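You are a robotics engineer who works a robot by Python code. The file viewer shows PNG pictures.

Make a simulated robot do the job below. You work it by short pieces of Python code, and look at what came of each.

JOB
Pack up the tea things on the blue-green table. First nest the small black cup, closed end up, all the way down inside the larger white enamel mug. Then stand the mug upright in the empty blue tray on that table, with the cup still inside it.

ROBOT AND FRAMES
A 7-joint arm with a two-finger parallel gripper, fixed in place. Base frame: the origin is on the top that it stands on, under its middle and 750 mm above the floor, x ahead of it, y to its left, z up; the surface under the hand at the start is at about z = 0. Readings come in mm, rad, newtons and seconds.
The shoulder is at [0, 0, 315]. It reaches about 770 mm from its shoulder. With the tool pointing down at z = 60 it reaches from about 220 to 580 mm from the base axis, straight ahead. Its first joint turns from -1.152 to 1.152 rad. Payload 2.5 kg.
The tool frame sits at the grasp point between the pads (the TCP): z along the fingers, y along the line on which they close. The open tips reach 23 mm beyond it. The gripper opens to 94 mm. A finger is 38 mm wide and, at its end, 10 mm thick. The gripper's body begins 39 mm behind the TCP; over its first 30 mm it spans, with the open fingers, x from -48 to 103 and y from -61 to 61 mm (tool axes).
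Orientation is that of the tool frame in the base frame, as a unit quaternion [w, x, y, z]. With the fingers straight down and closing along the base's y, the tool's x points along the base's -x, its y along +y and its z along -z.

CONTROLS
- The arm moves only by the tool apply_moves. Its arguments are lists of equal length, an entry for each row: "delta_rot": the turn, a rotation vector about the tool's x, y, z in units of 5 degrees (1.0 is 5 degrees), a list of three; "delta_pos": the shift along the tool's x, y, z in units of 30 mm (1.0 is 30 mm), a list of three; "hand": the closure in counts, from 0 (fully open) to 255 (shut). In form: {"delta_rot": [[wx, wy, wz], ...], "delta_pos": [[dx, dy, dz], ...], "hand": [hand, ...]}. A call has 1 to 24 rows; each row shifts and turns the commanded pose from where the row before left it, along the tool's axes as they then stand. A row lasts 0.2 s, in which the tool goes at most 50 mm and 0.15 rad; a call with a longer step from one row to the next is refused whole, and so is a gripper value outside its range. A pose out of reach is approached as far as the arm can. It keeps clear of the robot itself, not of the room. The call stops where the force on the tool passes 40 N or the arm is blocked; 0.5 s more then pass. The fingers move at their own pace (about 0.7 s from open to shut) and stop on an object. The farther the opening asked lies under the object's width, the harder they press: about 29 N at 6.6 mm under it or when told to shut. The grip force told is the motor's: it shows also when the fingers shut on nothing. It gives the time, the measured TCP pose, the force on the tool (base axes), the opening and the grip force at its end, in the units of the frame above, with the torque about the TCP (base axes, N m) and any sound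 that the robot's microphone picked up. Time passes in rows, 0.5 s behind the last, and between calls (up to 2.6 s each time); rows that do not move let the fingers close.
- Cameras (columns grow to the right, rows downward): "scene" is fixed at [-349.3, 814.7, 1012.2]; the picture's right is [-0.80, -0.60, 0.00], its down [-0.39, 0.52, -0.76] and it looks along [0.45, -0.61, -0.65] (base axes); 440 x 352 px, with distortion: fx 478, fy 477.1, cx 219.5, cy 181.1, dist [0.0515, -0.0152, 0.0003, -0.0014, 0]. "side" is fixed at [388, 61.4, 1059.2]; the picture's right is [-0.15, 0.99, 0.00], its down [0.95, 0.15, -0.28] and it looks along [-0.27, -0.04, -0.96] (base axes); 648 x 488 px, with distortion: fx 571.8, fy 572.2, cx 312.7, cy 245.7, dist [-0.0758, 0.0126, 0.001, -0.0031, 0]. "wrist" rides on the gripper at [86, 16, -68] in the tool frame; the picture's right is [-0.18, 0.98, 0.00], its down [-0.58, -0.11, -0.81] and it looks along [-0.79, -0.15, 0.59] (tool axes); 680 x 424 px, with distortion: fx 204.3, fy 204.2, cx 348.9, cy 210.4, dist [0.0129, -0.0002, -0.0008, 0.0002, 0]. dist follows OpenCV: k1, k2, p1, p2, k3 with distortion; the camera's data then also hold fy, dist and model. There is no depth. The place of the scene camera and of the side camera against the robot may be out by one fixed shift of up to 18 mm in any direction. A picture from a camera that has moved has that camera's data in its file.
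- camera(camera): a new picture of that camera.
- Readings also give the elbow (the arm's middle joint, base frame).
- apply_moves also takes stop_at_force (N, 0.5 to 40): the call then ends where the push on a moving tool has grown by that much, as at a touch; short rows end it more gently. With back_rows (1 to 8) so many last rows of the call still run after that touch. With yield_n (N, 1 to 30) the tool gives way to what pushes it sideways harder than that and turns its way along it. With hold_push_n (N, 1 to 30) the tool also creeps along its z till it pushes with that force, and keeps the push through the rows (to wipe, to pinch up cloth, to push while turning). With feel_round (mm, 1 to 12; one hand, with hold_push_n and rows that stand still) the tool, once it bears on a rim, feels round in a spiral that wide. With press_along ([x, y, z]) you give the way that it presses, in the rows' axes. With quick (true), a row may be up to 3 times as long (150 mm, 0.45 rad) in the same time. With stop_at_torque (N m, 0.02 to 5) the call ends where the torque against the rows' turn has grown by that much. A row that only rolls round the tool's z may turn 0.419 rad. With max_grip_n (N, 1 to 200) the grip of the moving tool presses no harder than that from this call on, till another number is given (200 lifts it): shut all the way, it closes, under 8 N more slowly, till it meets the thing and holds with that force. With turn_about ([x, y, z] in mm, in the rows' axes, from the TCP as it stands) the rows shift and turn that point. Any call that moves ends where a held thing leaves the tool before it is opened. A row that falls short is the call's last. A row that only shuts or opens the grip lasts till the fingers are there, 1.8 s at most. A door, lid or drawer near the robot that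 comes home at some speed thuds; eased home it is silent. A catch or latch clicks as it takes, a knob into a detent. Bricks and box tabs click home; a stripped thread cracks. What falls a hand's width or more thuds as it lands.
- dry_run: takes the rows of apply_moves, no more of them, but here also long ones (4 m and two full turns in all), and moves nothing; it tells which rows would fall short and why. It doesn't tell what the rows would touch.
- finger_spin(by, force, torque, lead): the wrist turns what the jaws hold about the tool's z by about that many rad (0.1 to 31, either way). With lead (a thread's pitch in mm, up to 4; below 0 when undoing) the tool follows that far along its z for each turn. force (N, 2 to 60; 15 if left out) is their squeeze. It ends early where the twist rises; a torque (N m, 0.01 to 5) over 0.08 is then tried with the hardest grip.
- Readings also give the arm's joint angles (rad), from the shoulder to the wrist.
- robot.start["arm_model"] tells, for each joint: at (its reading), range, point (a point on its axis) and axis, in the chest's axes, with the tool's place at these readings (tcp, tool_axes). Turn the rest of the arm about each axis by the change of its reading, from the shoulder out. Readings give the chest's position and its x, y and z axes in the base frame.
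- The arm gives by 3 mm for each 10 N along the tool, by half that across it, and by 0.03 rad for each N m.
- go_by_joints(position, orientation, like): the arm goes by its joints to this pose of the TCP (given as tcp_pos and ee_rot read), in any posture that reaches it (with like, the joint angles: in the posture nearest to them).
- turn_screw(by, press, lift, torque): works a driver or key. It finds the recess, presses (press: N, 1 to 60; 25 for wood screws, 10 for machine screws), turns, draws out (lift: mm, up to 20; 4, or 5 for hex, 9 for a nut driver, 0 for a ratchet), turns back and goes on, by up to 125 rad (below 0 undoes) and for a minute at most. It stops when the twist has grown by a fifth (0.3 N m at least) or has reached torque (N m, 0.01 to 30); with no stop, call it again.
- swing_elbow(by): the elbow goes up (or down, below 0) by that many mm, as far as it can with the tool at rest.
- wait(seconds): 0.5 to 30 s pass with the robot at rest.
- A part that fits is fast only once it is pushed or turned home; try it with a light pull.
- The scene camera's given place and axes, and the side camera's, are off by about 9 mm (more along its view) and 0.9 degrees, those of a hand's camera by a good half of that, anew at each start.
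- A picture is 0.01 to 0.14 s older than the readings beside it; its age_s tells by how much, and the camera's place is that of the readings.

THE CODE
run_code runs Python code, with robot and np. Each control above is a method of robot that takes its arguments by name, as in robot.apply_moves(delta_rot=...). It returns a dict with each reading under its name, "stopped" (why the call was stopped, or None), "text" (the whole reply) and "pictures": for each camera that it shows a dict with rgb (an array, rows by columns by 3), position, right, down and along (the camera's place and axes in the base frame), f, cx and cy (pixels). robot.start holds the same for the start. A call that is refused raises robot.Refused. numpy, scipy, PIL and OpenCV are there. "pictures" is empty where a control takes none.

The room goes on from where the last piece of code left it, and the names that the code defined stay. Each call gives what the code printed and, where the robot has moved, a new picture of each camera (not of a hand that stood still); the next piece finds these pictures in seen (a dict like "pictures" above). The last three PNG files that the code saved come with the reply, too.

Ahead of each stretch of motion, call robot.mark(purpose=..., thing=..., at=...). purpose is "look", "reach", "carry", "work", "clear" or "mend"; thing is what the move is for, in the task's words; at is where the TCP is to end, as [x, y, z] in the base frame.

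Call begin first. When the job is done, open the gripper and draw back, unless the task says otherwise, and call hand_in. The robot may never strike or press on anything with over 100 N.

Request:
begin()

```text
The code runs in /workdir/runs/start0.
time: 0.0
tcp_pos: [386.7, 52.3, 333.5]
ee_rot: [0.0, 0.0, 1.0, 0.0]
wrist_force: [0.3, -0.5, 0.0]
torque: [0.0, 0.02, 0.0]
width: 94.0
gripper_force: 0.1
joint angles: [-0.136, 0.26, -0.002, 1.716, 0.0, 1.166, 0.133]
elbow: [102.6, 12.6, 599.0]
chest position: [-0.6, 0.1, 315.1]
chest axes: [[1.0, 0.0, 0.0], [0.0, 1.0, 0.0], [0.0, 0.0, 1.0]]
at 0 s; pictures: scene, wrist, side
```

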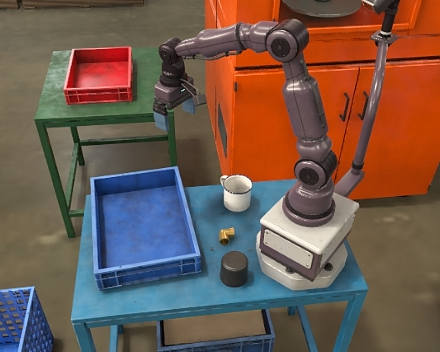

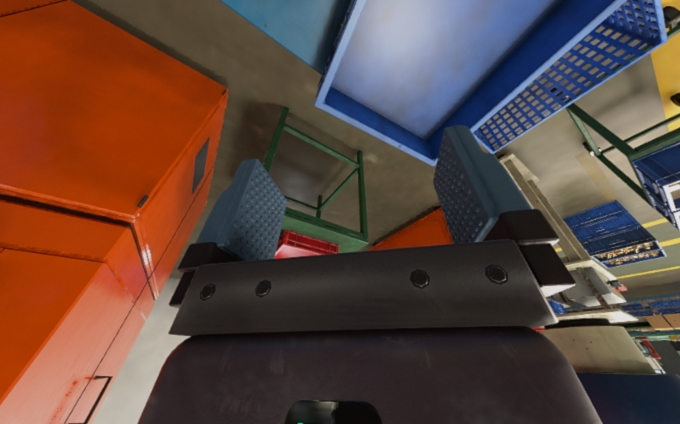

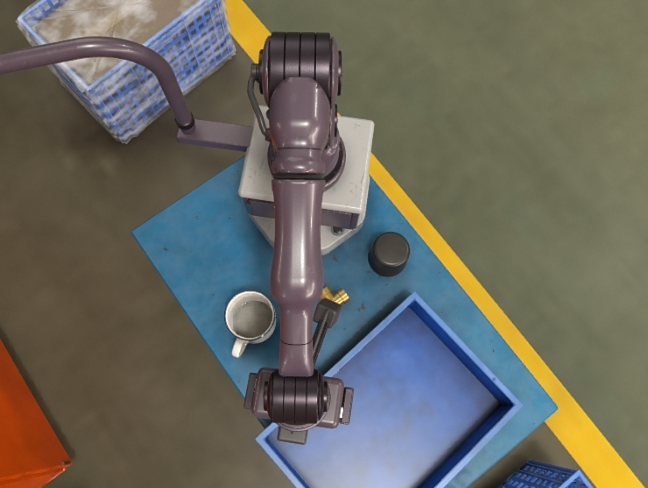

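```python
from PIL import Image
import cv2
S=robot.start
print(S.keys())
for k,v in S.items():
    if k not in('pictures',): print(k,v)
for n,p in S['pictures'].items():
    print(n,{k:v for k,v in p.items() if k!='rgb'})
def crop(p,box,sc,name):
    im=Image.fromarray(p['rgb']).crop(box)
    im=im.resize((im.width*sc,im.height*sc),Image.BICUBIC); im.save(name)
crop(S['pictures']['scene'],(190,160,300,300),7,'a.png')
crop(S['pictures']['side'],(210,215,430,375),5,'b.png')
```

```text
dict_keys(['stopped', 'text', 'time', 'tcp_pos', 'ee_rot', 'wrist_force', 'torque', 'width', 'gripper_force', 'joint angles', 'elbow', 'chest position', 'chest axes', 'pictures', 'arm_model'])
stopped None
text time: 0.0
tcp_pos: [386.7, 52.3, 333.5]
ee_rot: [0.0, 0.0, 1.0, 0.0]
wrist_force: [0.3, -0.5, 0.0]
torque: [0.0, 0.02, 0.0]
width: 94.0
gripper_force: 0.1
joint angles: [-0.136, 0.26, -0.002, 1.716, 0.0, 1.166, 0.133]
elbow: [102.6, 12.6, 599.0]
chest position: [-0.6, 0.1, 315.1]
chest axes: [[1.0, 0.0, 0.0], [0.0, 1.0, 0.0], [0.0, 0.0, 1.0]]
time 0.0
tcp_pos [386.7, 52.3, 333.5]
ee_rot [0.0, 0.0, 1.0, 0.0]
wrist_force [0.3, -0.5, 0.0]
torque [0.0, 0.02, 0.0]
width 94.0
gripper_force 0.1
joint angles [-0.136, 0.26, -0.002, 1.716, 0.0, 1.166, 0.133]
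elbow [102.6, 12.6, 599.0]
chest position [-0.6, 0.1, 315.1]
chest axes [[1.0, 0.0, 0.0], [0.0, 1.0, 0.0], [0.0, 0.0, 1.0]]
arm_model {'at': [-0.13544, 0.25953, -0.00192, 1.71636, 0.00052, 1.16571, 0.13317], 'range': [[-1.11701, 1.11701], [-1.46608, 2.05949], [-2.56563, 2.56563], [0.03491, 2.56563], [-2.86234, 2.86234], [-2.00713, 2.00713], [-3.00197, 3.00197]], 'point': [[0.0, 0.0, -115.0], [0.0, 0.0, 0.0], [22.9, 3.1, 87.0], [102.5, 13.9, 282.9], [200.6, 27.1, 270.3], [386.5, 52.0, 189.8], [386.5, 52.0, 125.8]], 'axis': [[0.0, 0.0, -1.0], [-0.1349, 0.9909, 0.0], [0.2543, 0.0346, 0.9665], [-0.1331, 0.9911, -0.0005], [0.9109, 0.1221, -0.3942], [-0.1329, 0.9911, 0.0], [0.0, 0.0, -1.0]], 'slides': [False, False, False, False, False, False, False], 'tcp': [386.5, 52.0, 18.8], 'tool_axes': [[-1.0, 0.0, 0.0], [0.0, 1.0, 0.0], [0.0, 0.0, -1.0]]}
scene {'position': array([-349.3,  814.7, 1012.2]), 'right': array([-0.8024, -0.5968,  0.    ]), 'down': array([-0.3903,  0.5248, -0.7564]), 'along': array([ 0.4514, -0.607 , -0.6541]), 'f': 478.0, 'cx': 219.5, 'cy': 181.1, 'fy': 477.1, 'dist': array([ 0.0515, -0.0152,  0.0003, -0.0014,  0.    ]), 'model': 'radial', 'age_s': 0.112}
wrist {'position': array([300.6,  66.7, 401.1]), 'right': array([1.852e-01, 9.827e-01, 3.000e-04]), 'down': array([ 0.5804, -0.1095,  0.807 ]), 'along': array([ 0.793 , -0.1492, -0.5906]), 'f': 204.3, 'cx': 348.9, 'cy': 210.4, 'fy': 204.2, 'dist': array([ 0.0129, -0.0002, -0.0008,  0.0002,  0.    ]), 'model': 'radial', 'age_s': 0.109}
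side {'position': array([ 388. ,   61.4, 1059.2]), 'right': array([-0.1516,  0.9884,  0.    ]), 'down': array([ 0.9502,  0.1457, -0.2756]), 'along': array([-0.2724, -0.0418, -0.9613]), 'f': 571.8, 'cx': 312.7, 'cy': 245.7, 'fy': 572.2, 'dist': array([-0.0758,  0.0126,  0.001 , -0.0031,  0.    ]), 'model': 'radial', 'age_s': 0.102}
at 0 s; pictures: a.png, b.png
```

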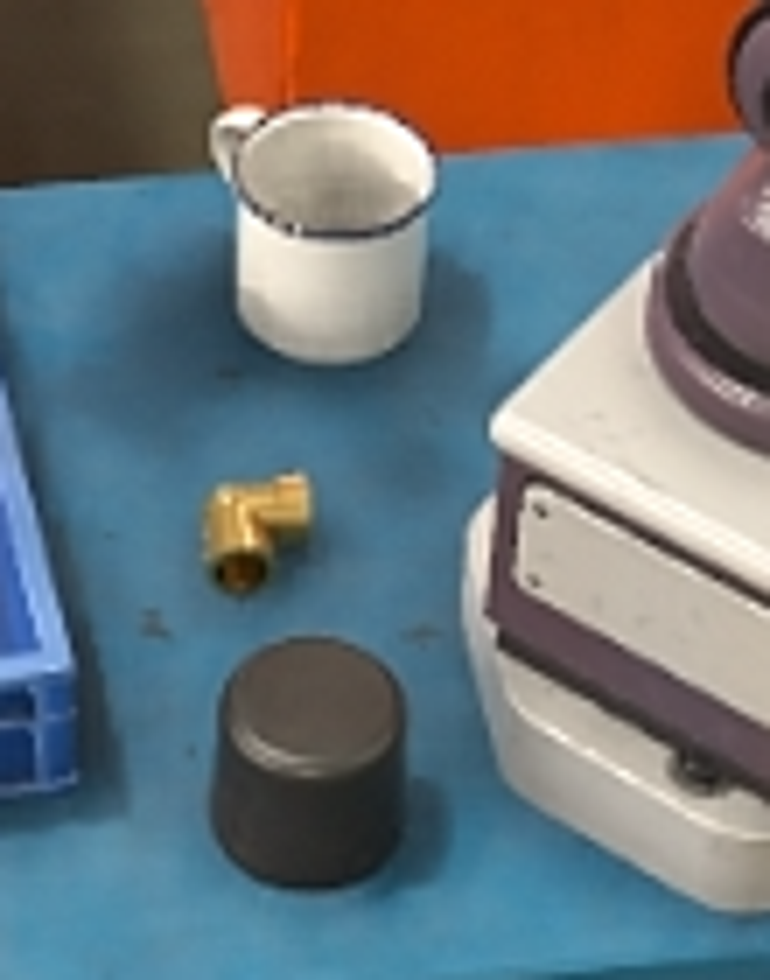

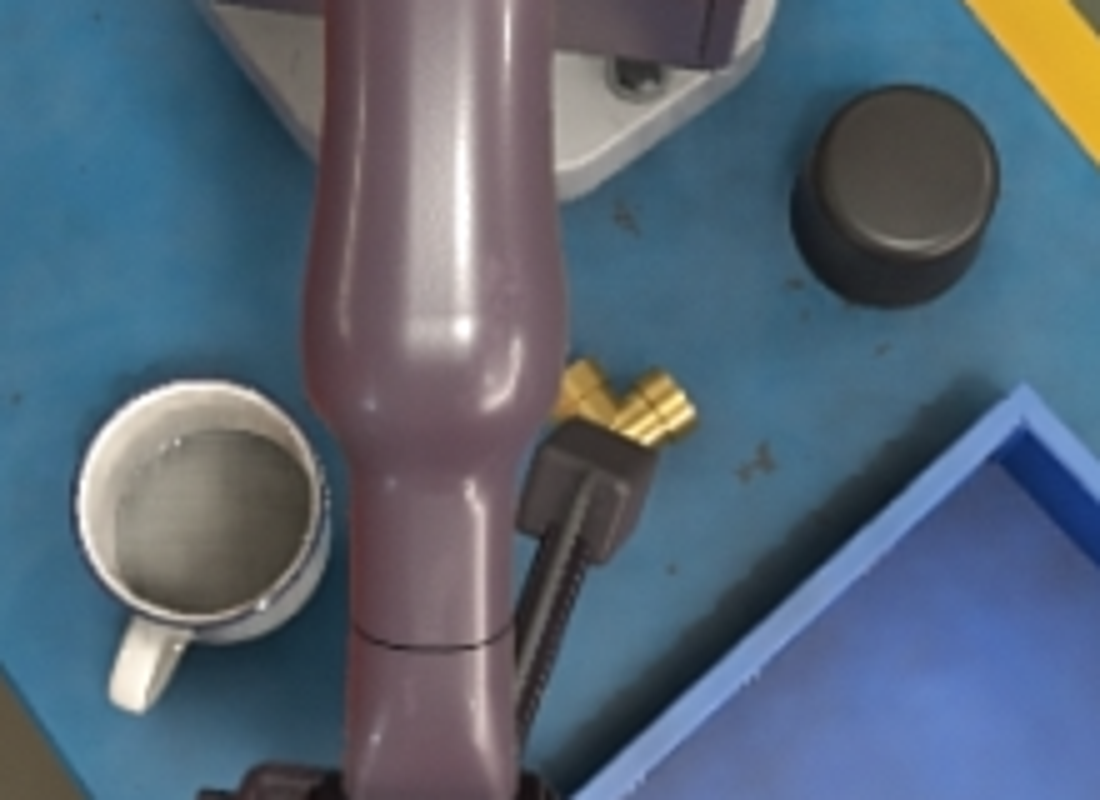

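```python
def K(p): return np.array([[p['f'],0,p['cx']],[0,p.get('fy',p['f']),p['cy']],[0,0,1.]])
def Rm(p): return np.array([p['right'],p['down'],p['along']])
def ray(p,uv):
    x=cv2.undistortPoints(np.array([[uv]],float),K(p),np.array(p['dist'],float))[0,0]
    d=Rm(p).T@np.array([x[0],x[1],1.]); return np.array(p['position'],float),d/np.linalg.norm(d)
def onz(p,uv,z):
    o,d=ray(p,uv); return o+d*(z-o[2])/d[2]
def proj(p,X):
    X=np.atleast_2d(np.array(X,float)); Xc=(X-p['position'])@Rm(p).T
    return cv2.projectPoints(Xc,np.zeros(3),np.zeros(3),K(p),np.array(p['dist'],float))[0][:,0]
def tri(prs):
    A=np.zeros((3,3));b=np.zeros(3);rs=[]
    for p,uv in prs:
        o,d=ray(p,uv);M=np.eye(3)-np.outer(d,d);A+=M;b+=M@o;rs.append((o,M))
    X=np.linalg.solve(A,b); return X,[np.linalg.norm(M@(X-o)) for o,M in rs]
np.set_printoptions(precision=2,suppress=True)
sc=S['pictures']['scene'];sd=S['pictures']['side']
A=lambda x,y:(190+(x+.5)/7-.5,160+(y+.5)/7-.5)
B=lambda x,y:(210+(x+.5)/5-.5,215+(y+.5)/5-.5)
print('mug rim',tri([(sc,A(336,170)),(sd,B(201,500))]))
print('cup top',tri([(sc,A(312,703)),(sd,B(907,168))]))
print('tray corner',tri([(sc,A(68,665)),(sd,B(1024,388))]))
print('stain',tri([(sc,A(153,624)),(sd,B(760,463))]))
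print('stain',tri([(sc,A(422,633)),(sd,B(624,216))]))
print('handle',tri([(sc,A(222,122)),(sd,B(128,700))]))
for z in (70,80,90):
    print(z,[onz(sd,B(*q),z) for q in [(73,500),(329,500),(201,377),(201,624)]])
for z in (50,60,70):
    print(z,[onz(sd,B(*q),z) for q in [(815,168),(999,168),(907,85),(907,255)]])
print([onz(sd,B(*q),0) for q in [(790,210),(885,308)]])
crop(sd,(0,0,648,488),2,'a.png');crop(sc,(0,0,440,352),3,'b.png')
```

```text
mug rim (array([246.59, -71.82,  77.93]), [np.float64(2.830314898032796), np.float64(2.8303148980326838)])
cup top (array([ 90.35, 159.61,  65.81]), [np.float64(0.9262619783738768), np.float64(0.926261978373863)])
tray corner (array([166.41, 207.43,  78.28]), [np.float64(0.3112174894103931), np.float64(0.3112174894104947)])
stain (array([192.96, 123.48,   5.15]), [np.float64(0.3841435236134319), np.float64(0.3841435236133781)])
stain (array([106.17,  60.47,   1.46]), [np.float64(0.5382228452176822), np.float64(0.538222845217743)])
handle (array([316.79, -86.37,  59.39]), [np.float64(2.3285541032485004), np.float64(2.3285541032483903)])
70 [array([ 254.38, -115.  ,   70.  ]), array([240.76, -26.84,  70.  ]), array([204.65, -78.78,  70.  ]), array([289.87, -63.14,  70.  ])]
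80 [array([ 255.73, -113.22,   80.  ]), array([242.25, -25.95,  80.  ]), array([206.5 , -77.36,  80.  ]), array([290.86, -61.88,  80.  ])]
90 [array([ 257.08, -111.44,   90.  ]), array([243.74, -25.06,  90.  ]), array([208.36, -75.94,  90.  ]), array([291.85, -60.62,  90.  ])]
50 [array([ 90.05, 127.  ,  50.  ]), array([ 79.74, 194.16,  50.  ]), array([ 53.14, 156.91,  50.  ]), array([117.63, 164.3 ,  50.  ])]
60 [array([ 93.  , 126.35,  60.  ]), array([ 82.79, 192.84,  60.  ]), array([ 56.46, 155.96,  60.  ]), array([120.3 , 163.28,  60.  ])]
70 [array([ 95.96, 125.7 ,  70.  ]), array([ 85.85, 191.53,  70.  ]), array([ 59.78, 155.01,  70.  ]), array([122.98, 162.26,  70.  ])]
[array([ 93.36, 122.8 ,   0.  ]), array([126.13, 163.48,   0.  ])]
at 0 s; pictures: a.png, b.png
```

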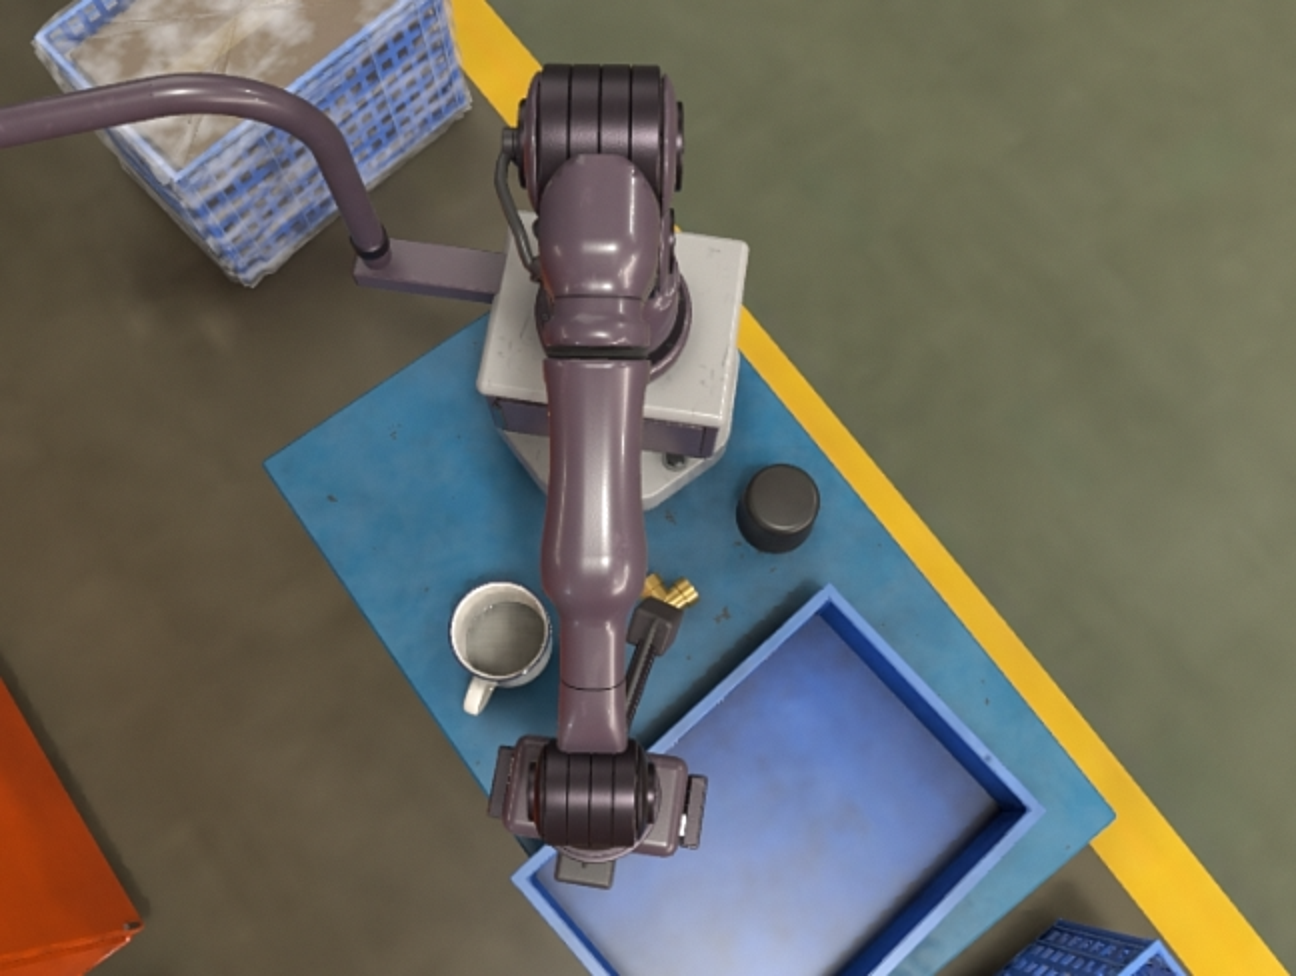

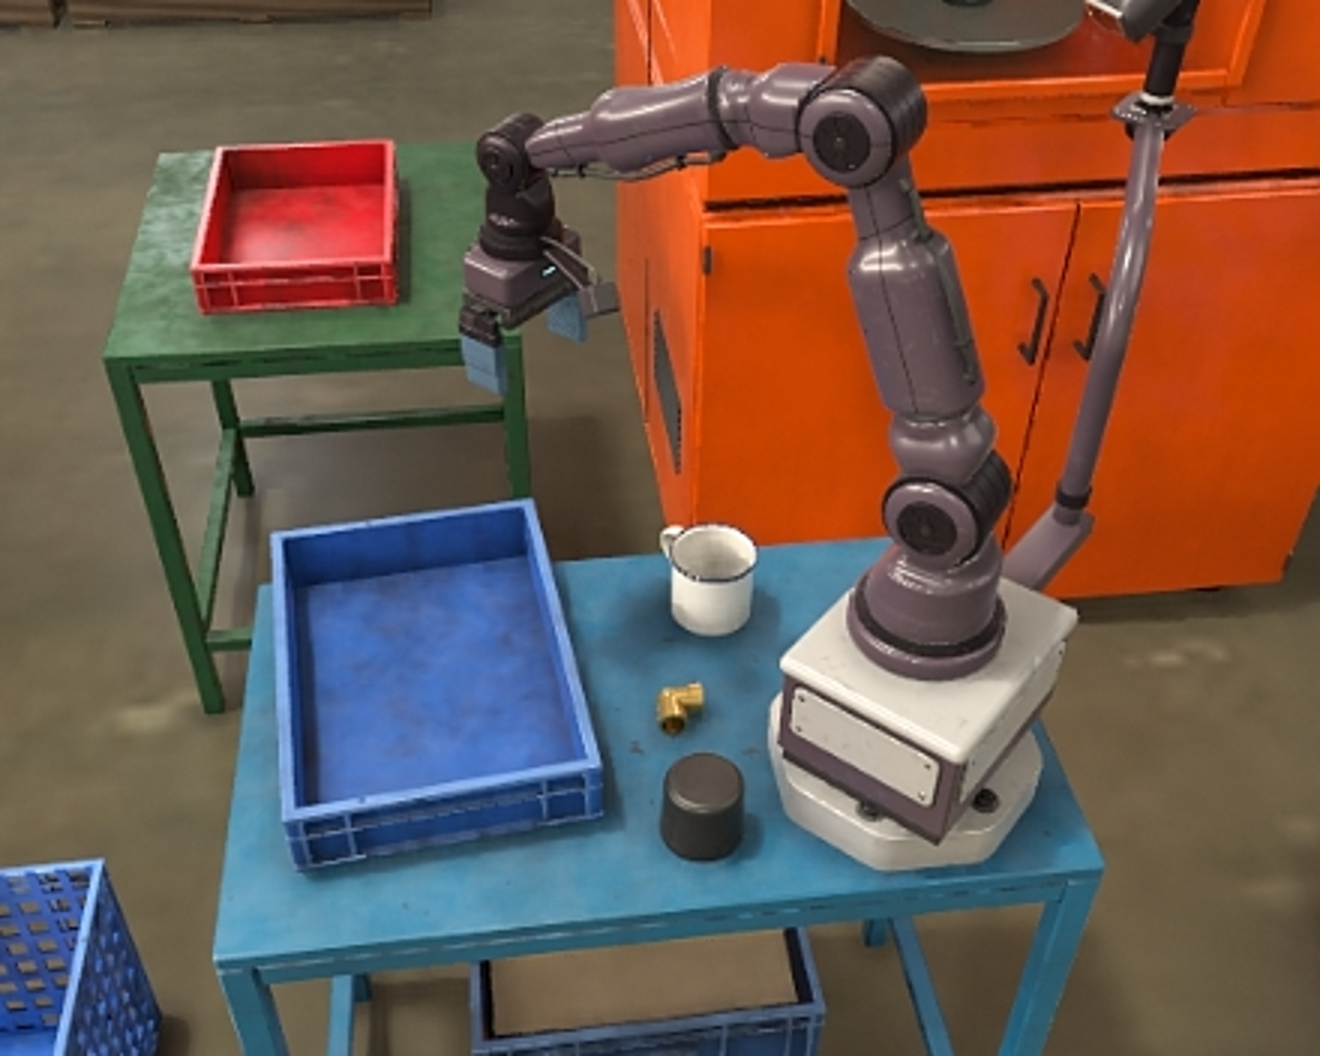

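```python
from scipy.spatial.transform import Rotation as Rot
A3=lambda x,y:((x+.5)/3-.5,(y+.5)/3-.5)
B2=lambda x,y:((x+.5)/2-.5,(y+.5)/2-.5)
print('ped ++',tri([(sc,A3(782,662)),(sd,B2(733,423))]))
print('ped -+',tri([(sc,A3(958,756)),(sd,B2(748,243))]))
print('tray',tri([(sc,A3(283,818)),(sd,B2(1045,810))]))
print('tray',tri([(sc,A3(531,499)),(sd,B2(513,880))]))
print('tray',onz(sc,A3(271,533),78))
print('table',tri([(sc,A3(214,962)),(sd,B2(1115,817))]))
M=S['arm_model']
def fk(q,all=False):
    T=np.eye(4);pts=[]
    for i in range(7):
        a=np.array(M['axis'][i]);a=a/np.linalg.norm(a);p=np.array(M['point'][i])
        pts.append((T@np.r_[p,1])[:3]+[0,0,315])
        R=Rot.from_rotvec(a*(q[i]-M['at'][i])).as_matrix()
        Ti=np.eye(4);Ti[:3,:3]=R;Ti[:3,3]=p-R@p;T=T@Ti
    P=(T@np.r_[M['tcp'],1])[:3]+[0,0,315];R=T[:3,:3]@np.array(M['tool_axes']).T
    return (P,R,pts) if all else (P,R)
P,R,pts=fk([0,0.5,0,2.5656,0,0,0],True);print('min wrist dist',np.linalg.norm(pts[5]-pts[1]))
def q2R(q): return Rot.from_quat([q[1],q[2],q[3],q[0]]).as_matrix()
def R2q(R):
    q=Rot.from_matrix(R).as_quat();return [q[3],q[0],q[1],q[2]]
R0=q2R(S['ee_rot']);P0=np.array(S['tcp_pos'])
def Rtool(xdir_deg,lean_deg=0):
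    # tool x points to azimuth xdir; lean about tool y (positive: fingers point toward -x of tool)
    a=np.radians(xdir_deg);x=np.array([np.cos(a),np.sin(a),0]);z=np.array([0,0,-1.]);y=np.cross(z,x)
    return np.c_[x,y,z]@Rot.from_rotvec([0,-np.radians(lean_deg),0]).as_matrix()
def rows(poses,P,R):
    dr=[];dp=[]
    for Pn,Rn in poses:
        dp.append((R.T@(np.array(Pn)-P)/30).tolist());dr.append((np.degrees(Rot.from_matrix(R.T@Rn).as_rotvec())/5).tolist());P,R=np.array(Pn,float),Rn
    return dr,dp
for az in (150,120,100,75,45,20,0,-30):
  for lean in (0,):
    mid=(180+az)/2 if az>60 else (180+az+360)/2
    ps=[((250,150,250),Rtool(mid)),((100,170,180),Rtool(az,lean)),((90,160,75),Rtool(az,lean))]
    dr,dp=rows(ps,P0,R0)
    r=robot.dry_run(delta_rot=dr,delta_pos=dp,hand=[0]*3);print(az,lean,r['text'])
```

```text
ped ++ (array([ 63.1 ,  98.59, 174.42]), [np.float64(3.502740022672284), np.float64(3.502740022672224)])
ped -+ (array([-100.43,   94.62,  170.4 ]), [np.float64(1.6292282781249126), np.float64(1.62922827812504)])
tray (array([331.43, 406.69,  86.26]), [np.float64(0.0649784625039023), np.float64(0.06497846250398039)])
tray (array([446.92, -25.6 ,  79.56]), [np.float64(5.0167107227398455), np.float64(5.016710722739746)])
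tray [617.6  165.77  78.  ]
table (array([324.8 , 500.69,   6.  ]), [np.float64(0.8819208310544556), np.float64(0.8819208310545184)])
min wrist dist 222.9067584569375
150 0 would fall short: row 2, 3 (row 2: joint 4 at its end (1 is at the shoulder); short by 47.0 mm and 0.07 rad; no clear posture reaches the last pose from here)
120 0 would fall short: row 2, 3 (row 2: joint 4 at its end (1 is at the shoulder); short by 47.0 mm and 0.157 rad; no clear posture reaches the last pose from here; it does with the tool turned by [-0.14, 0.227, 0.0] rad about the base axes)
100 0 would fall short: row 2, 3 (row 2: joint 4 at its end (1 is at the shoulder); short by 45.0 mm and 0.192 rad; no clear posture reaches the last pose from here; it does with the tool turned by [-0.052, 0.262, 0.0] rad about the base axes)
75 0 would fall short: row 2, 3 (row 2: joint 4 at its end (1 is at the shoulder); short by 45.0 mm and 0.262 rad; no clear posture reaches the last pose from here; it does with the tool turned by [-0.244, 0.07, 0.0] rad about the base axes)
45 0 would fall short: row 2, 3 (row 2: joint 4 at its end (1 is at the shoulder); short by 45.0 mm and 0.506 rad; no clear posture reaches the last pose from here; it does with the tool turned by [-0.262, 0.0, 0.0] rad about the base axes)
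20 0 would fall short: row 2, 3 (row 2: joint 4 at its end (1 is at the shoulder); short by 43.0 mm and 0.436 rad; no clear posture reaches the last pose from here; it does with the tool turned by [-0.244, -0.087, 0.0] rad about the base axes)
0 0 would fall short: row 2, 3 (row 2: joint 4 at its end (1 is at the shoulder); short by 46.0 mm and 0.419 rad; no clear posture reaches the last pose from here)
-30 0 would fall short: row 2, 3 (row 2: joint 4 at its end (1 is at the shoulder); short by 44.0 mm and 0.349 rad; no clear posture reaches the last pose from here)
at 0 s; pictures: scene, wrist, side
```

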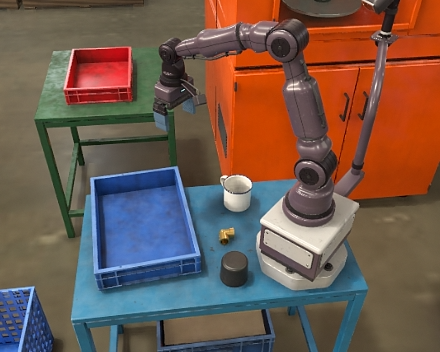

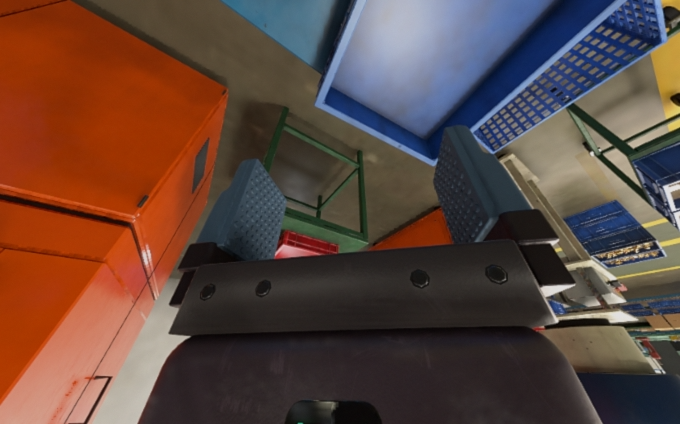

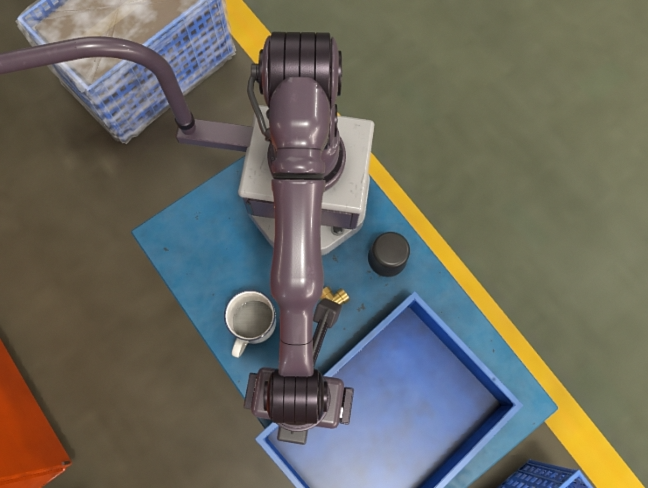

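```python
for az,lean in ((215,-12),(210,-13),(200,-14),(200,-16),(190,-18),(80,11),(80,13),(90,13),(100,14)):
    Rg=Rtool(az,lean);Pg=np.array([90,160,72.]);Pg=Pg-Rg[:,2]*0
    mid=(180+az)/2
    ps=[((250,150,250),Rtool(mid,lean/2)),(Pg-Rg[:,2]*80+[10,10,0],Rg),(Pg-Rg[:,2]*30,Rg),(Pg,Rg),(Pg+[3,3,20],Rg),(Pg+[25,10,70],Rg)]
    dr,dp=rows(ps,P0,R0)
    r=robot.dry_run(delta_rot=dr,delta_pos=dp,hand=[0]*len(ps));print(az,lean,r['text'])
wr=S['pictures']['wrist']
def overlay(p,box,s,name,curves=(),pts=(),gain=1):
    im=np.array(Image.fromarray(p['rgb']).crop(box).resize(((box[2]-box[0])*s,(box[3]-box[1])*s),Image.BICUBIC))
    if gain!=1: im=(255*(im/255.)**(1/gain)).astype(np.uint8)
    f=lambda uv:(np.array(uv)-box[:2]+.5)*s-.5
    for c in curves:
        for u in f(proj(p,c)): cv2.circle(im,(int(round(u[0])),int(round(u[1]))),1,(255,0,0),-1)
    for X in pts:
        u=f(proj(p,X))[0];cv2.drawMarker(im,(int(round(u[0])),int(round(u[1]))),(0,255,0),cv2.MARKER_CROSS,12,1)
    Image.fromarray(im).save(name)
fp=[P0+R0@np.array([x,y,z]) for x in(-19,19) for y in (-57,-47,47,57) for z in (23,)]+[P0+R0@np.array([x,y,z]) for x in(-19,19) for y in (-47,47) for z in (0,-23)]
overlay(wr,(170,140,310,280),7,'a.png',pts=fp,gain=1.5)
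overlay(wr,(410,110,570,260),6,'b.png',pts=fp,gain=1.5)
overlay(sc,(140,30,220,140),9,'c.png',pts=fp+[np.array([386.5,52,504.8])],gain=1.3)
```

```text
215 -12 every row is in reach
210 -13 every row is in reach
200 -14 every row is in reach
200 -16 every row is in reach
190 -18 would fall short: row 4, 5 (row 4: the arm would meet the robot's body; short by 22.0 mm and 0.0 rad; another posture of the arm reaches the last pose)
80 11 would fall short: row 4 (row 4: joint 1, 4, 7 at its end (1 is at the shoulder); short by 11.0 mm and 0.017 rad; another posture of the arm reaches the last pose)
80 13 would fall short: row 4 (row 4: joint 1, 4, 7 at its end (1 is at the shoulder); short by 21.0 mm and 0.017 rad; another posture of the arm reaches the last pose)
90 13 would fall short: row 4, 5 (row 4: joint 1, 4, 7 at its end (1 is at the shoulder); short by 31.0 mm and 0.017 rad; another posture of the arm reaches the last pose)
100 14 would fall short: row 3, 4, 5 (row 3: joint 1, 4, 7 at its end (1 is at the shoulder); short by 10.0 mm and 0.0 rad; another posture of the arm reaches the last pose)
at 0 s; pictures: scene, wrist, side, a.png, b.png, c.png
```

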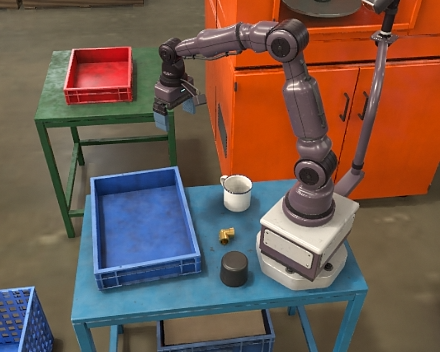

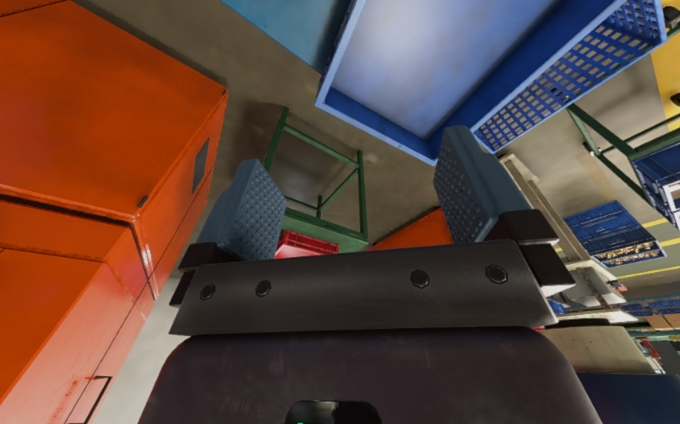

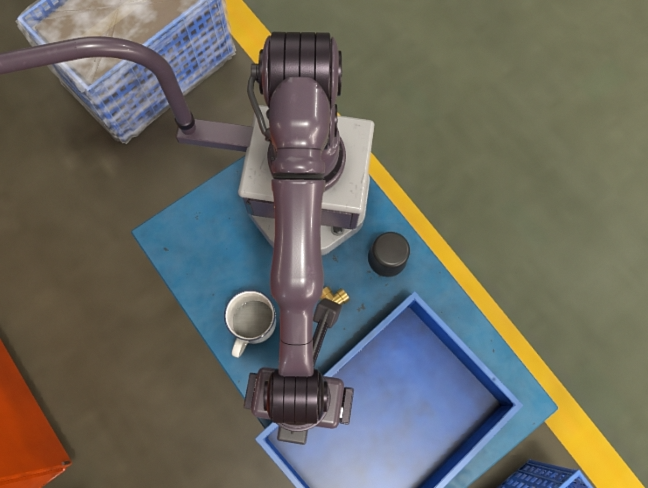

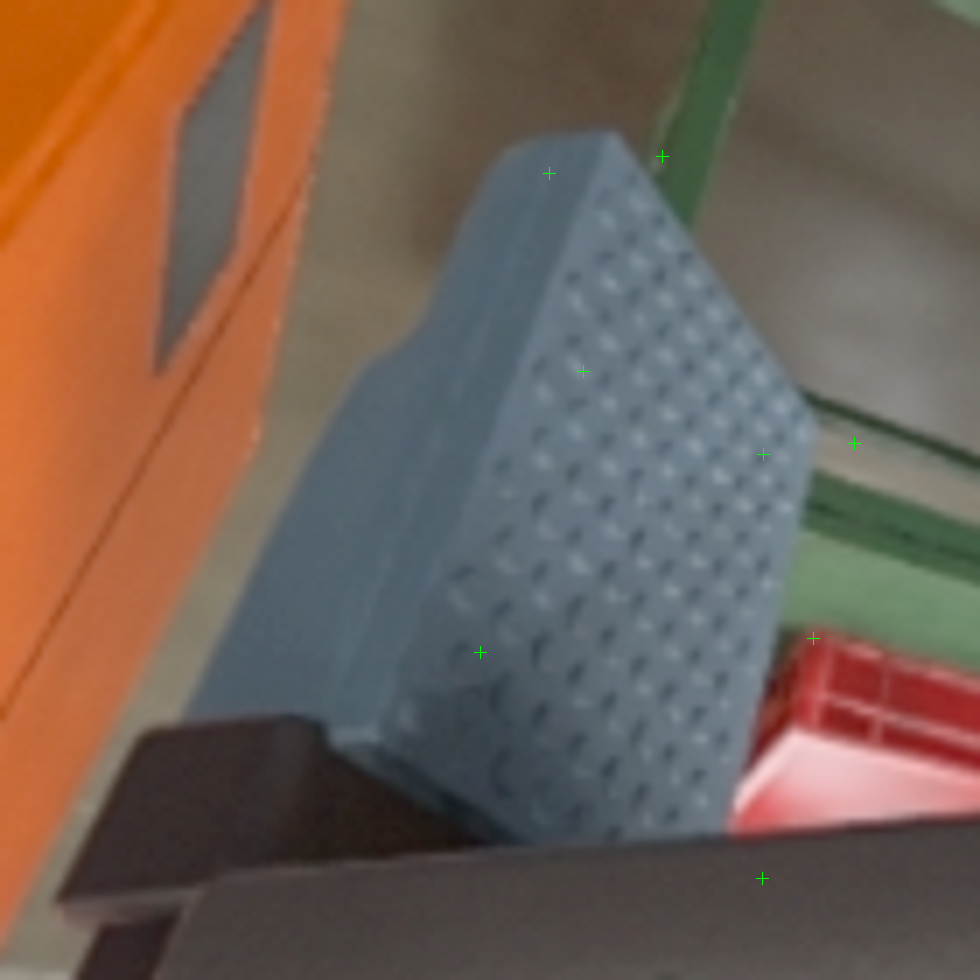

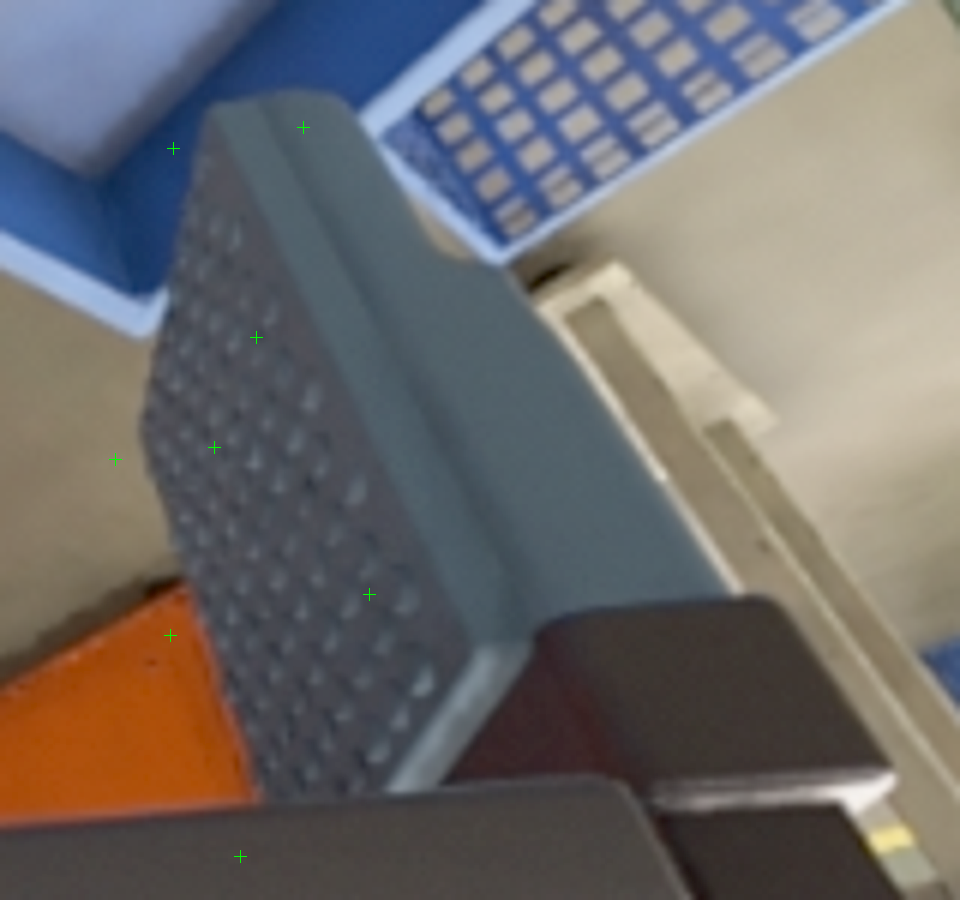

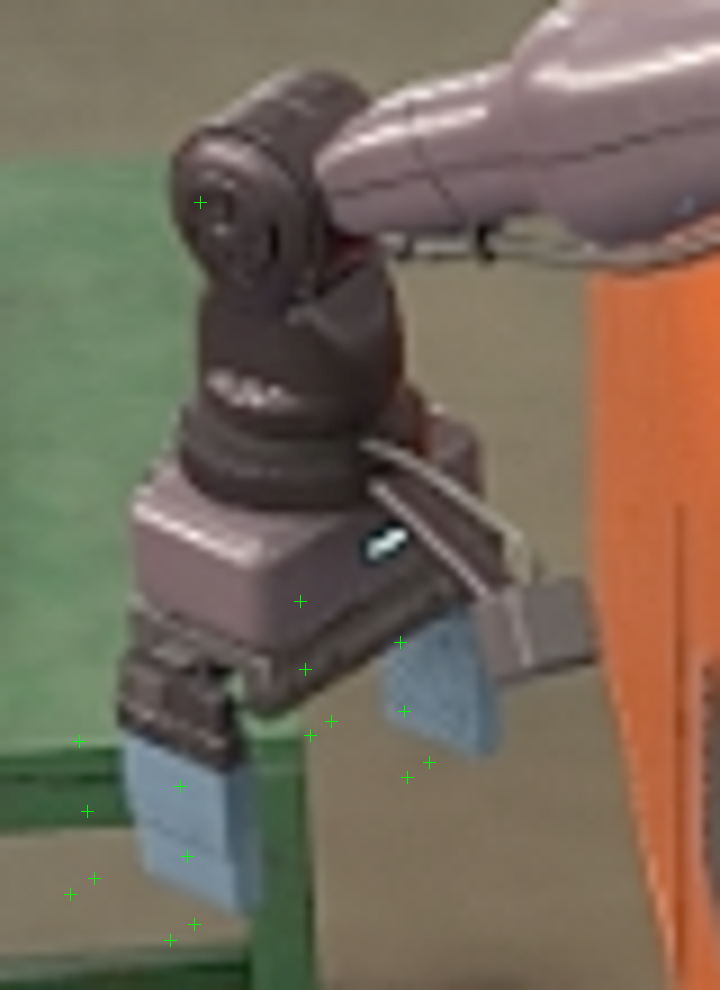

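```python
_,_,jp=fk(S['joint angles'],True)
print(jp)
overlay(sd,(230,290,370,460),6,'a.png',pts=fp+[jp[5],jp[6],wr['position']],gain=1.5)
th=np.linspace(0,2*np.pi,90)
circ=lambda c,r:np.c_[c[0]+r*np.cos(th),c[1]+r*np.sin(th),np.full_like(th,c[2])]
overlay(sd,(225,20,390,260),4,'b.png',pts=[jp[3],jp[1],jp[0]],curves=[circ((0,0,172),65)],gain=1.5)
overlay(sc,(240,10,380,300),4,'c.png',pts=[jp[3],jp[1],jp[0]],curves=[circ((0,0,172),65)],gain=1.3)
print([onz(sd,B2(*q),172) for q in [(478,390),(733,425),(749,242)]])
```

```text
[array([  0.,   0., 200.]), array([  0.,   0., 315.]), array([ 22.94,   3.12, 401.99]), array([102.62,  13.97, 597.85]), array([200.72,  27.22, 585.24]), array([386.6 ,  52.21, 504.72]), array([386.57,  52.17, 440.72])]
[array([  68.33, -111.65,  172.  ]), array([ 66.71, 101.22, 172.  ]), array([-102.07,   94.27,  172.  ])]
at 0 s; pictures: a.png, b.png, c.png
```

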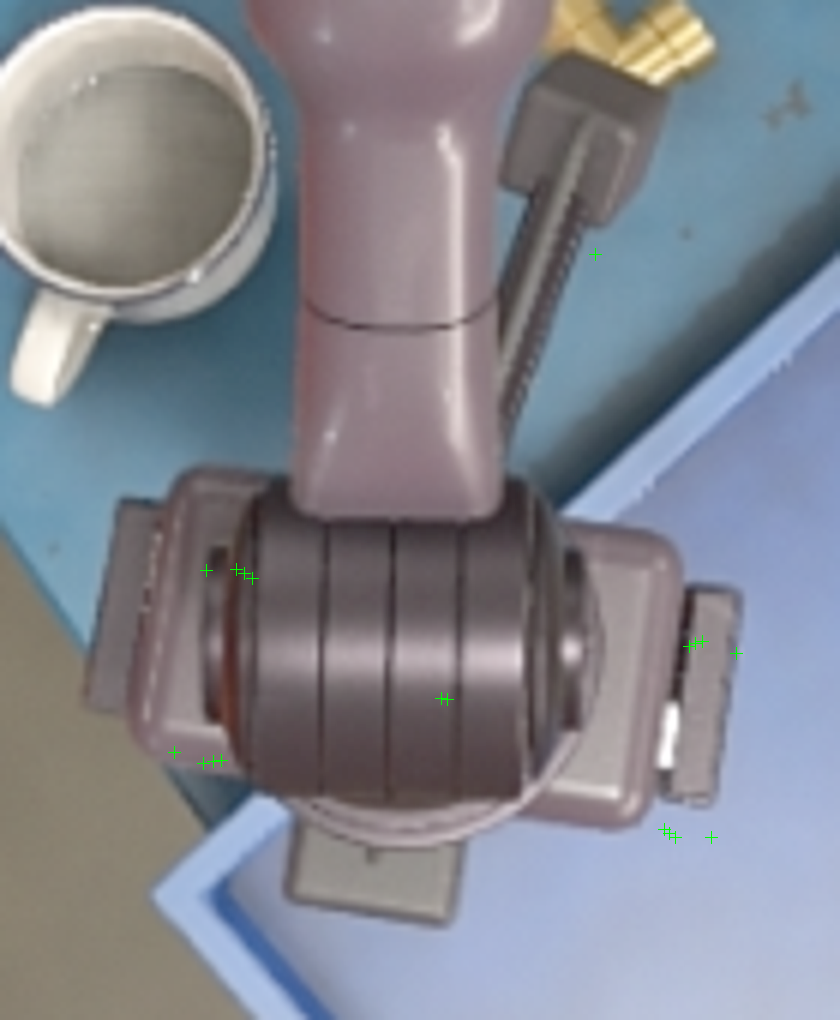

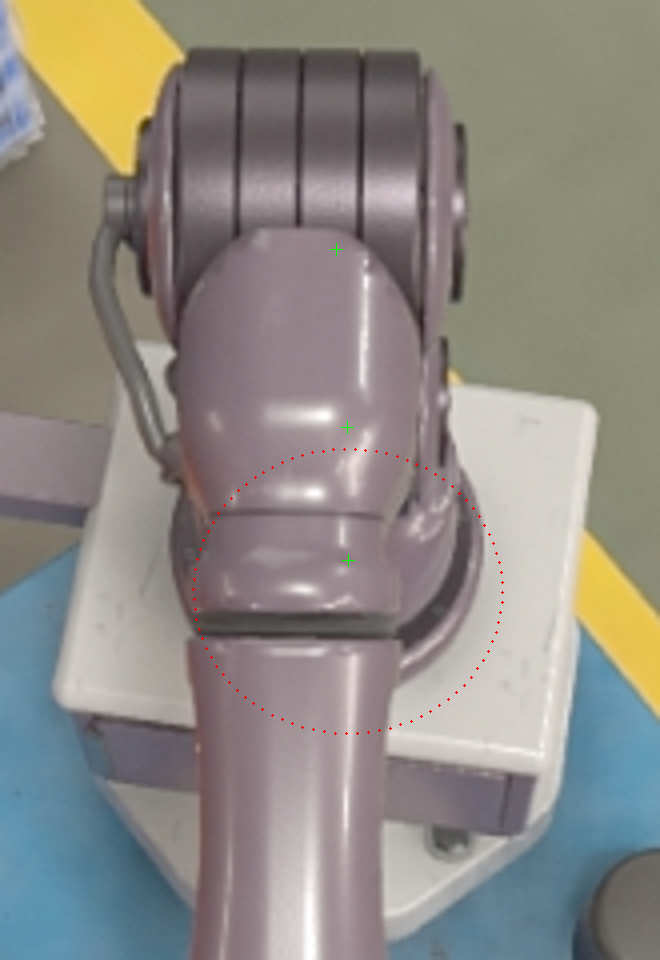

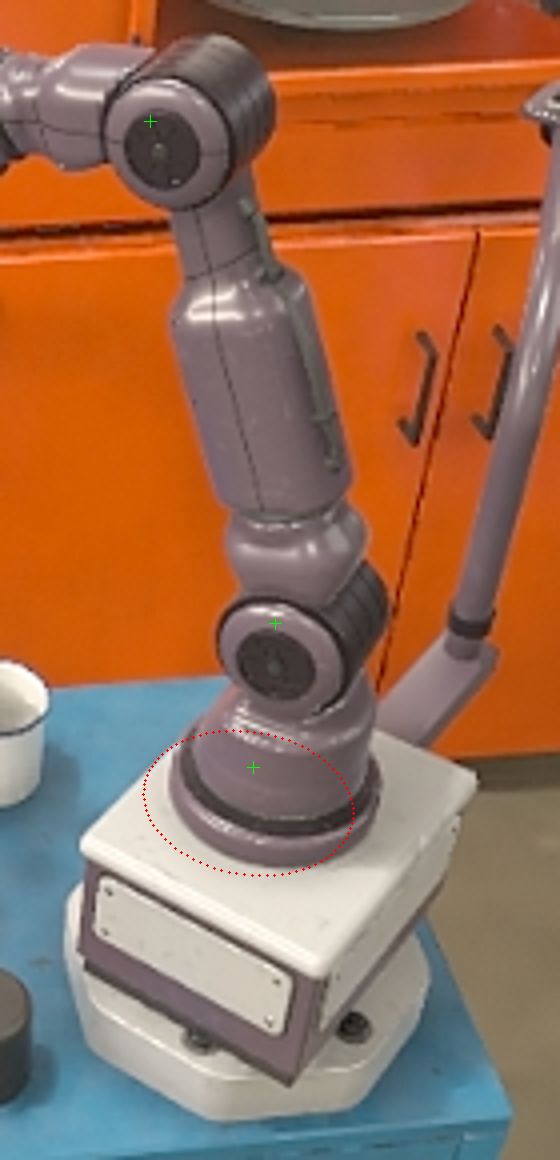

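```python
from scipy.optimize import least_squares
def C(box,s): return lambda x,y:(box[0]+(x+.5)/s-.5,box[1]+(y+.5)/s-.5)
def adj(p,d,Rt=None):
    q=dict(p);Rc=Rm(p)
    q['position']=np.array(p['position'])+Rc.T@d[:3]
    Rn=Rot.from_rotvec(np.radians(d[3:6])).as_matrix()@Rc
    q['right'],q['down'],q['along']=Rn;return q
c1=C((140,30),9);c2=C((230,290),6);c3=C((225,20),4);c4=C((240,10),4);w1=C((170,140),7);w2=C((410,110),6)
T=lambda *v:P0+R0@np.array(v)
known=[('scene',sc,c1(143,870),T(-19,57,23),1),('scene',sc,c1(240,914),T(19,57,23),1),('scene',sc,c1(480,759),T(19,-47,23),.7),('scene',sc,c1(384,716),T(-19,-47,23),.7),
('scene',sc,c1(275,183),jp[5],1.5),('scene',sc,c4(189,121),jp[3],1.),('scene',sc,c4(302,633),jp[1],1.5),('scene',sc,c4(275,790),np.array([0,0,178.]),1.5),
('side',sd,c2(391,640),jp[5],1),('side',sd,c3(301,208),jp[3],1),('side',sd,c3(327,543),np.array([0,0,178.]),1.5),
('wrist',wr,w1(613,128),T(19,-47,23),.7),('wrist',wr,w1(820,418),T(-19,-47,23),.7),('wrist',wr,w2(208,100),T(19,47,23),.7),('wrist',wr,w2(137,430),T(-19,47,23),.7)]
land={'mug':[('scene',sc,A(336,170)),('side',sd,B(201,500))],
'cup':[('scene',sc,A(312,703)),('side',sd,B(907,168))],
't1':[('scene',sc,A(72,668)),('side',sd,B(1024,384))],
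's1':[('scene',sc,A(153,624)),('side',sd,B(760,463))],
's2':[('scene',sc,A(422,633)),('side',sd,B(624,216))],
't2':[('scene',sc,A3(283,820)),('side',sd,B2(1045,810))],
't3':[('scene',sc,A3(532,499)),('side',sd,c2(150,893)),('wrist',wr,(315.5,105.5))],
't4':[('scene',sc,A3(271,533)),('wrist',wr,w2(145,340))],
'tb':[('scene',sc,A3(214,962)),('side',sd,B2(1115,817))]}
zero=['s1','s2','tb']
def BA(verbose=True):
    names=list(land);cams=['scene','side','wrist']
    x0=np.r_[np.zeros(21),np.concatenate([tri([(p,uv) for _,p,uv in land[n]])[0] for n in names])]
    def res(x):
        D={c:x[6*i:6*i+6] for i,c in enumerate(cams)};sh=x[18:21];L={n:x[21+3*i:24+3*i] for i,n in enumerate(names)}
        r=[]
        for c,p,uv,X,s in known: r+=list((proj(adj(p,D[c]),X)[0]-uv)/s)
        for n in names:
            for c,p,uv in land[n]: r+=list((proj(adj(p,D[c]),L[n])[0]-uv)/.7)
        r+=[L[n][2]/.5 for n in zero]
        tz=[L[n][2] for n in('t1','t2','t3','t4')];r+=list((np.array(tz)-np.mean(tz))/1)
        for c,p in(('scene',sc),('side',sd)): r+=list((D[c][:3]-Rm(p)@sh)/[5,5,8])+list(D[c][3:]/.55)
        r+=list(sh/9)+list(D['wrist'][:3]/[3,3,5])+list(D['wrist'][3:]/.35)
        return np.array(r)
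    o=least_squares(res,x0,loss='soft_l1',f_scale=2);x=o.x
    D={c:x[6*i:6*i+6] for i,c in enumerate(cams)};L={n:x[21+3*i:24+3*i] for i,n in enumerate(names)}
    if verbose: print(D,x[18:21]);print(L);print(o.fun)
    return D,L
D,L=BA()
scA=adj(sc,D['scene']);sdA=adj(sd,D['side'])
m=L['mug'];c=L['cup']
cv=[circ(m,44),circ([m[0],m[1],0],40),circ(c,32),circ([c[0],c[1],0],36.5)]
overlay(scA,(205,165,265,295),8,'a.png',curves=cv,gain=1.2)
overlay(sdA,(215,280,290,365),11,'b.png',curves=cv)
overlay(sdA,(360,222,420,285),14,'c.png',curves=cv,gain=1.5)
```

```text
{'scene': array([-7.16, -0.58, -1.32,  0.2 ,  0.51,  0.8 ]), 'side': array([ 5.95,  4.94,  1.22,  0.44, -0.21,  0.02]), 'wrist': array([ 0.24,  0.45,  7.05,  0.38, -0.17, -0.21])} [4.04 4.94 0.13]
{'mug': array([259.1 , -58.45,  76.59]), 'cup': array([101.09, 170.59,  63.45]), 't1': array([175.44, 218.92,  74.8 ]), 's1': array([204.15, 135.29,   0.05]), 's2': array([117.71,  72.1 ,  -0.01]), 't2': array([341.7 , 421.03,  75.26]), 't3': array([459.12, -14.48,  74.82]), 't4': array([626.06, 186.72,  74.92]), 'tb': array([334.44, 514.44,  -0.13])}
[-0.09  0.45  0.13  0.84 -0.2   0.4  -0.41  0.39  0.57  0.15  0.05 -0.59
  0.65 -1.73  0.14  0.37 -0.09  0.09  0.23 -0.23 -0.29  1.49 -0.12 -1.78
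  1.33  1.92 -0.47 -0.69 -0.33  1.44 -0.47  0.1  -0.15 -0.22  0.56 -0.09
  0.22  0.32 -0.18 -0.28  0.07 -0.19  0.05  0.49 -0.2   0.16  0.37 -0.15
  0.18  0.19 -0.17  0.6  -0.37  0.09 -0.44 -0.52 -0.15 -0.23  0.15 -0.11
  0.17  0.12  0.07  0.17 -0.21 -1.15  0.5  -0.48  0.1  -0.01 -0.26 -0.15
  0.31 -0.13 -0.03 -0.19 -0.3  -0.01  0.36  0.93  1.45  0.34  0.08  0.33
  0.8  -0.38  0.03  0.45  0.55  0.01  0.08  0.15  1.41  1.1  -0.48 -0.6 ]
at 0 s; pictures: a.png, b.png, c.png
```

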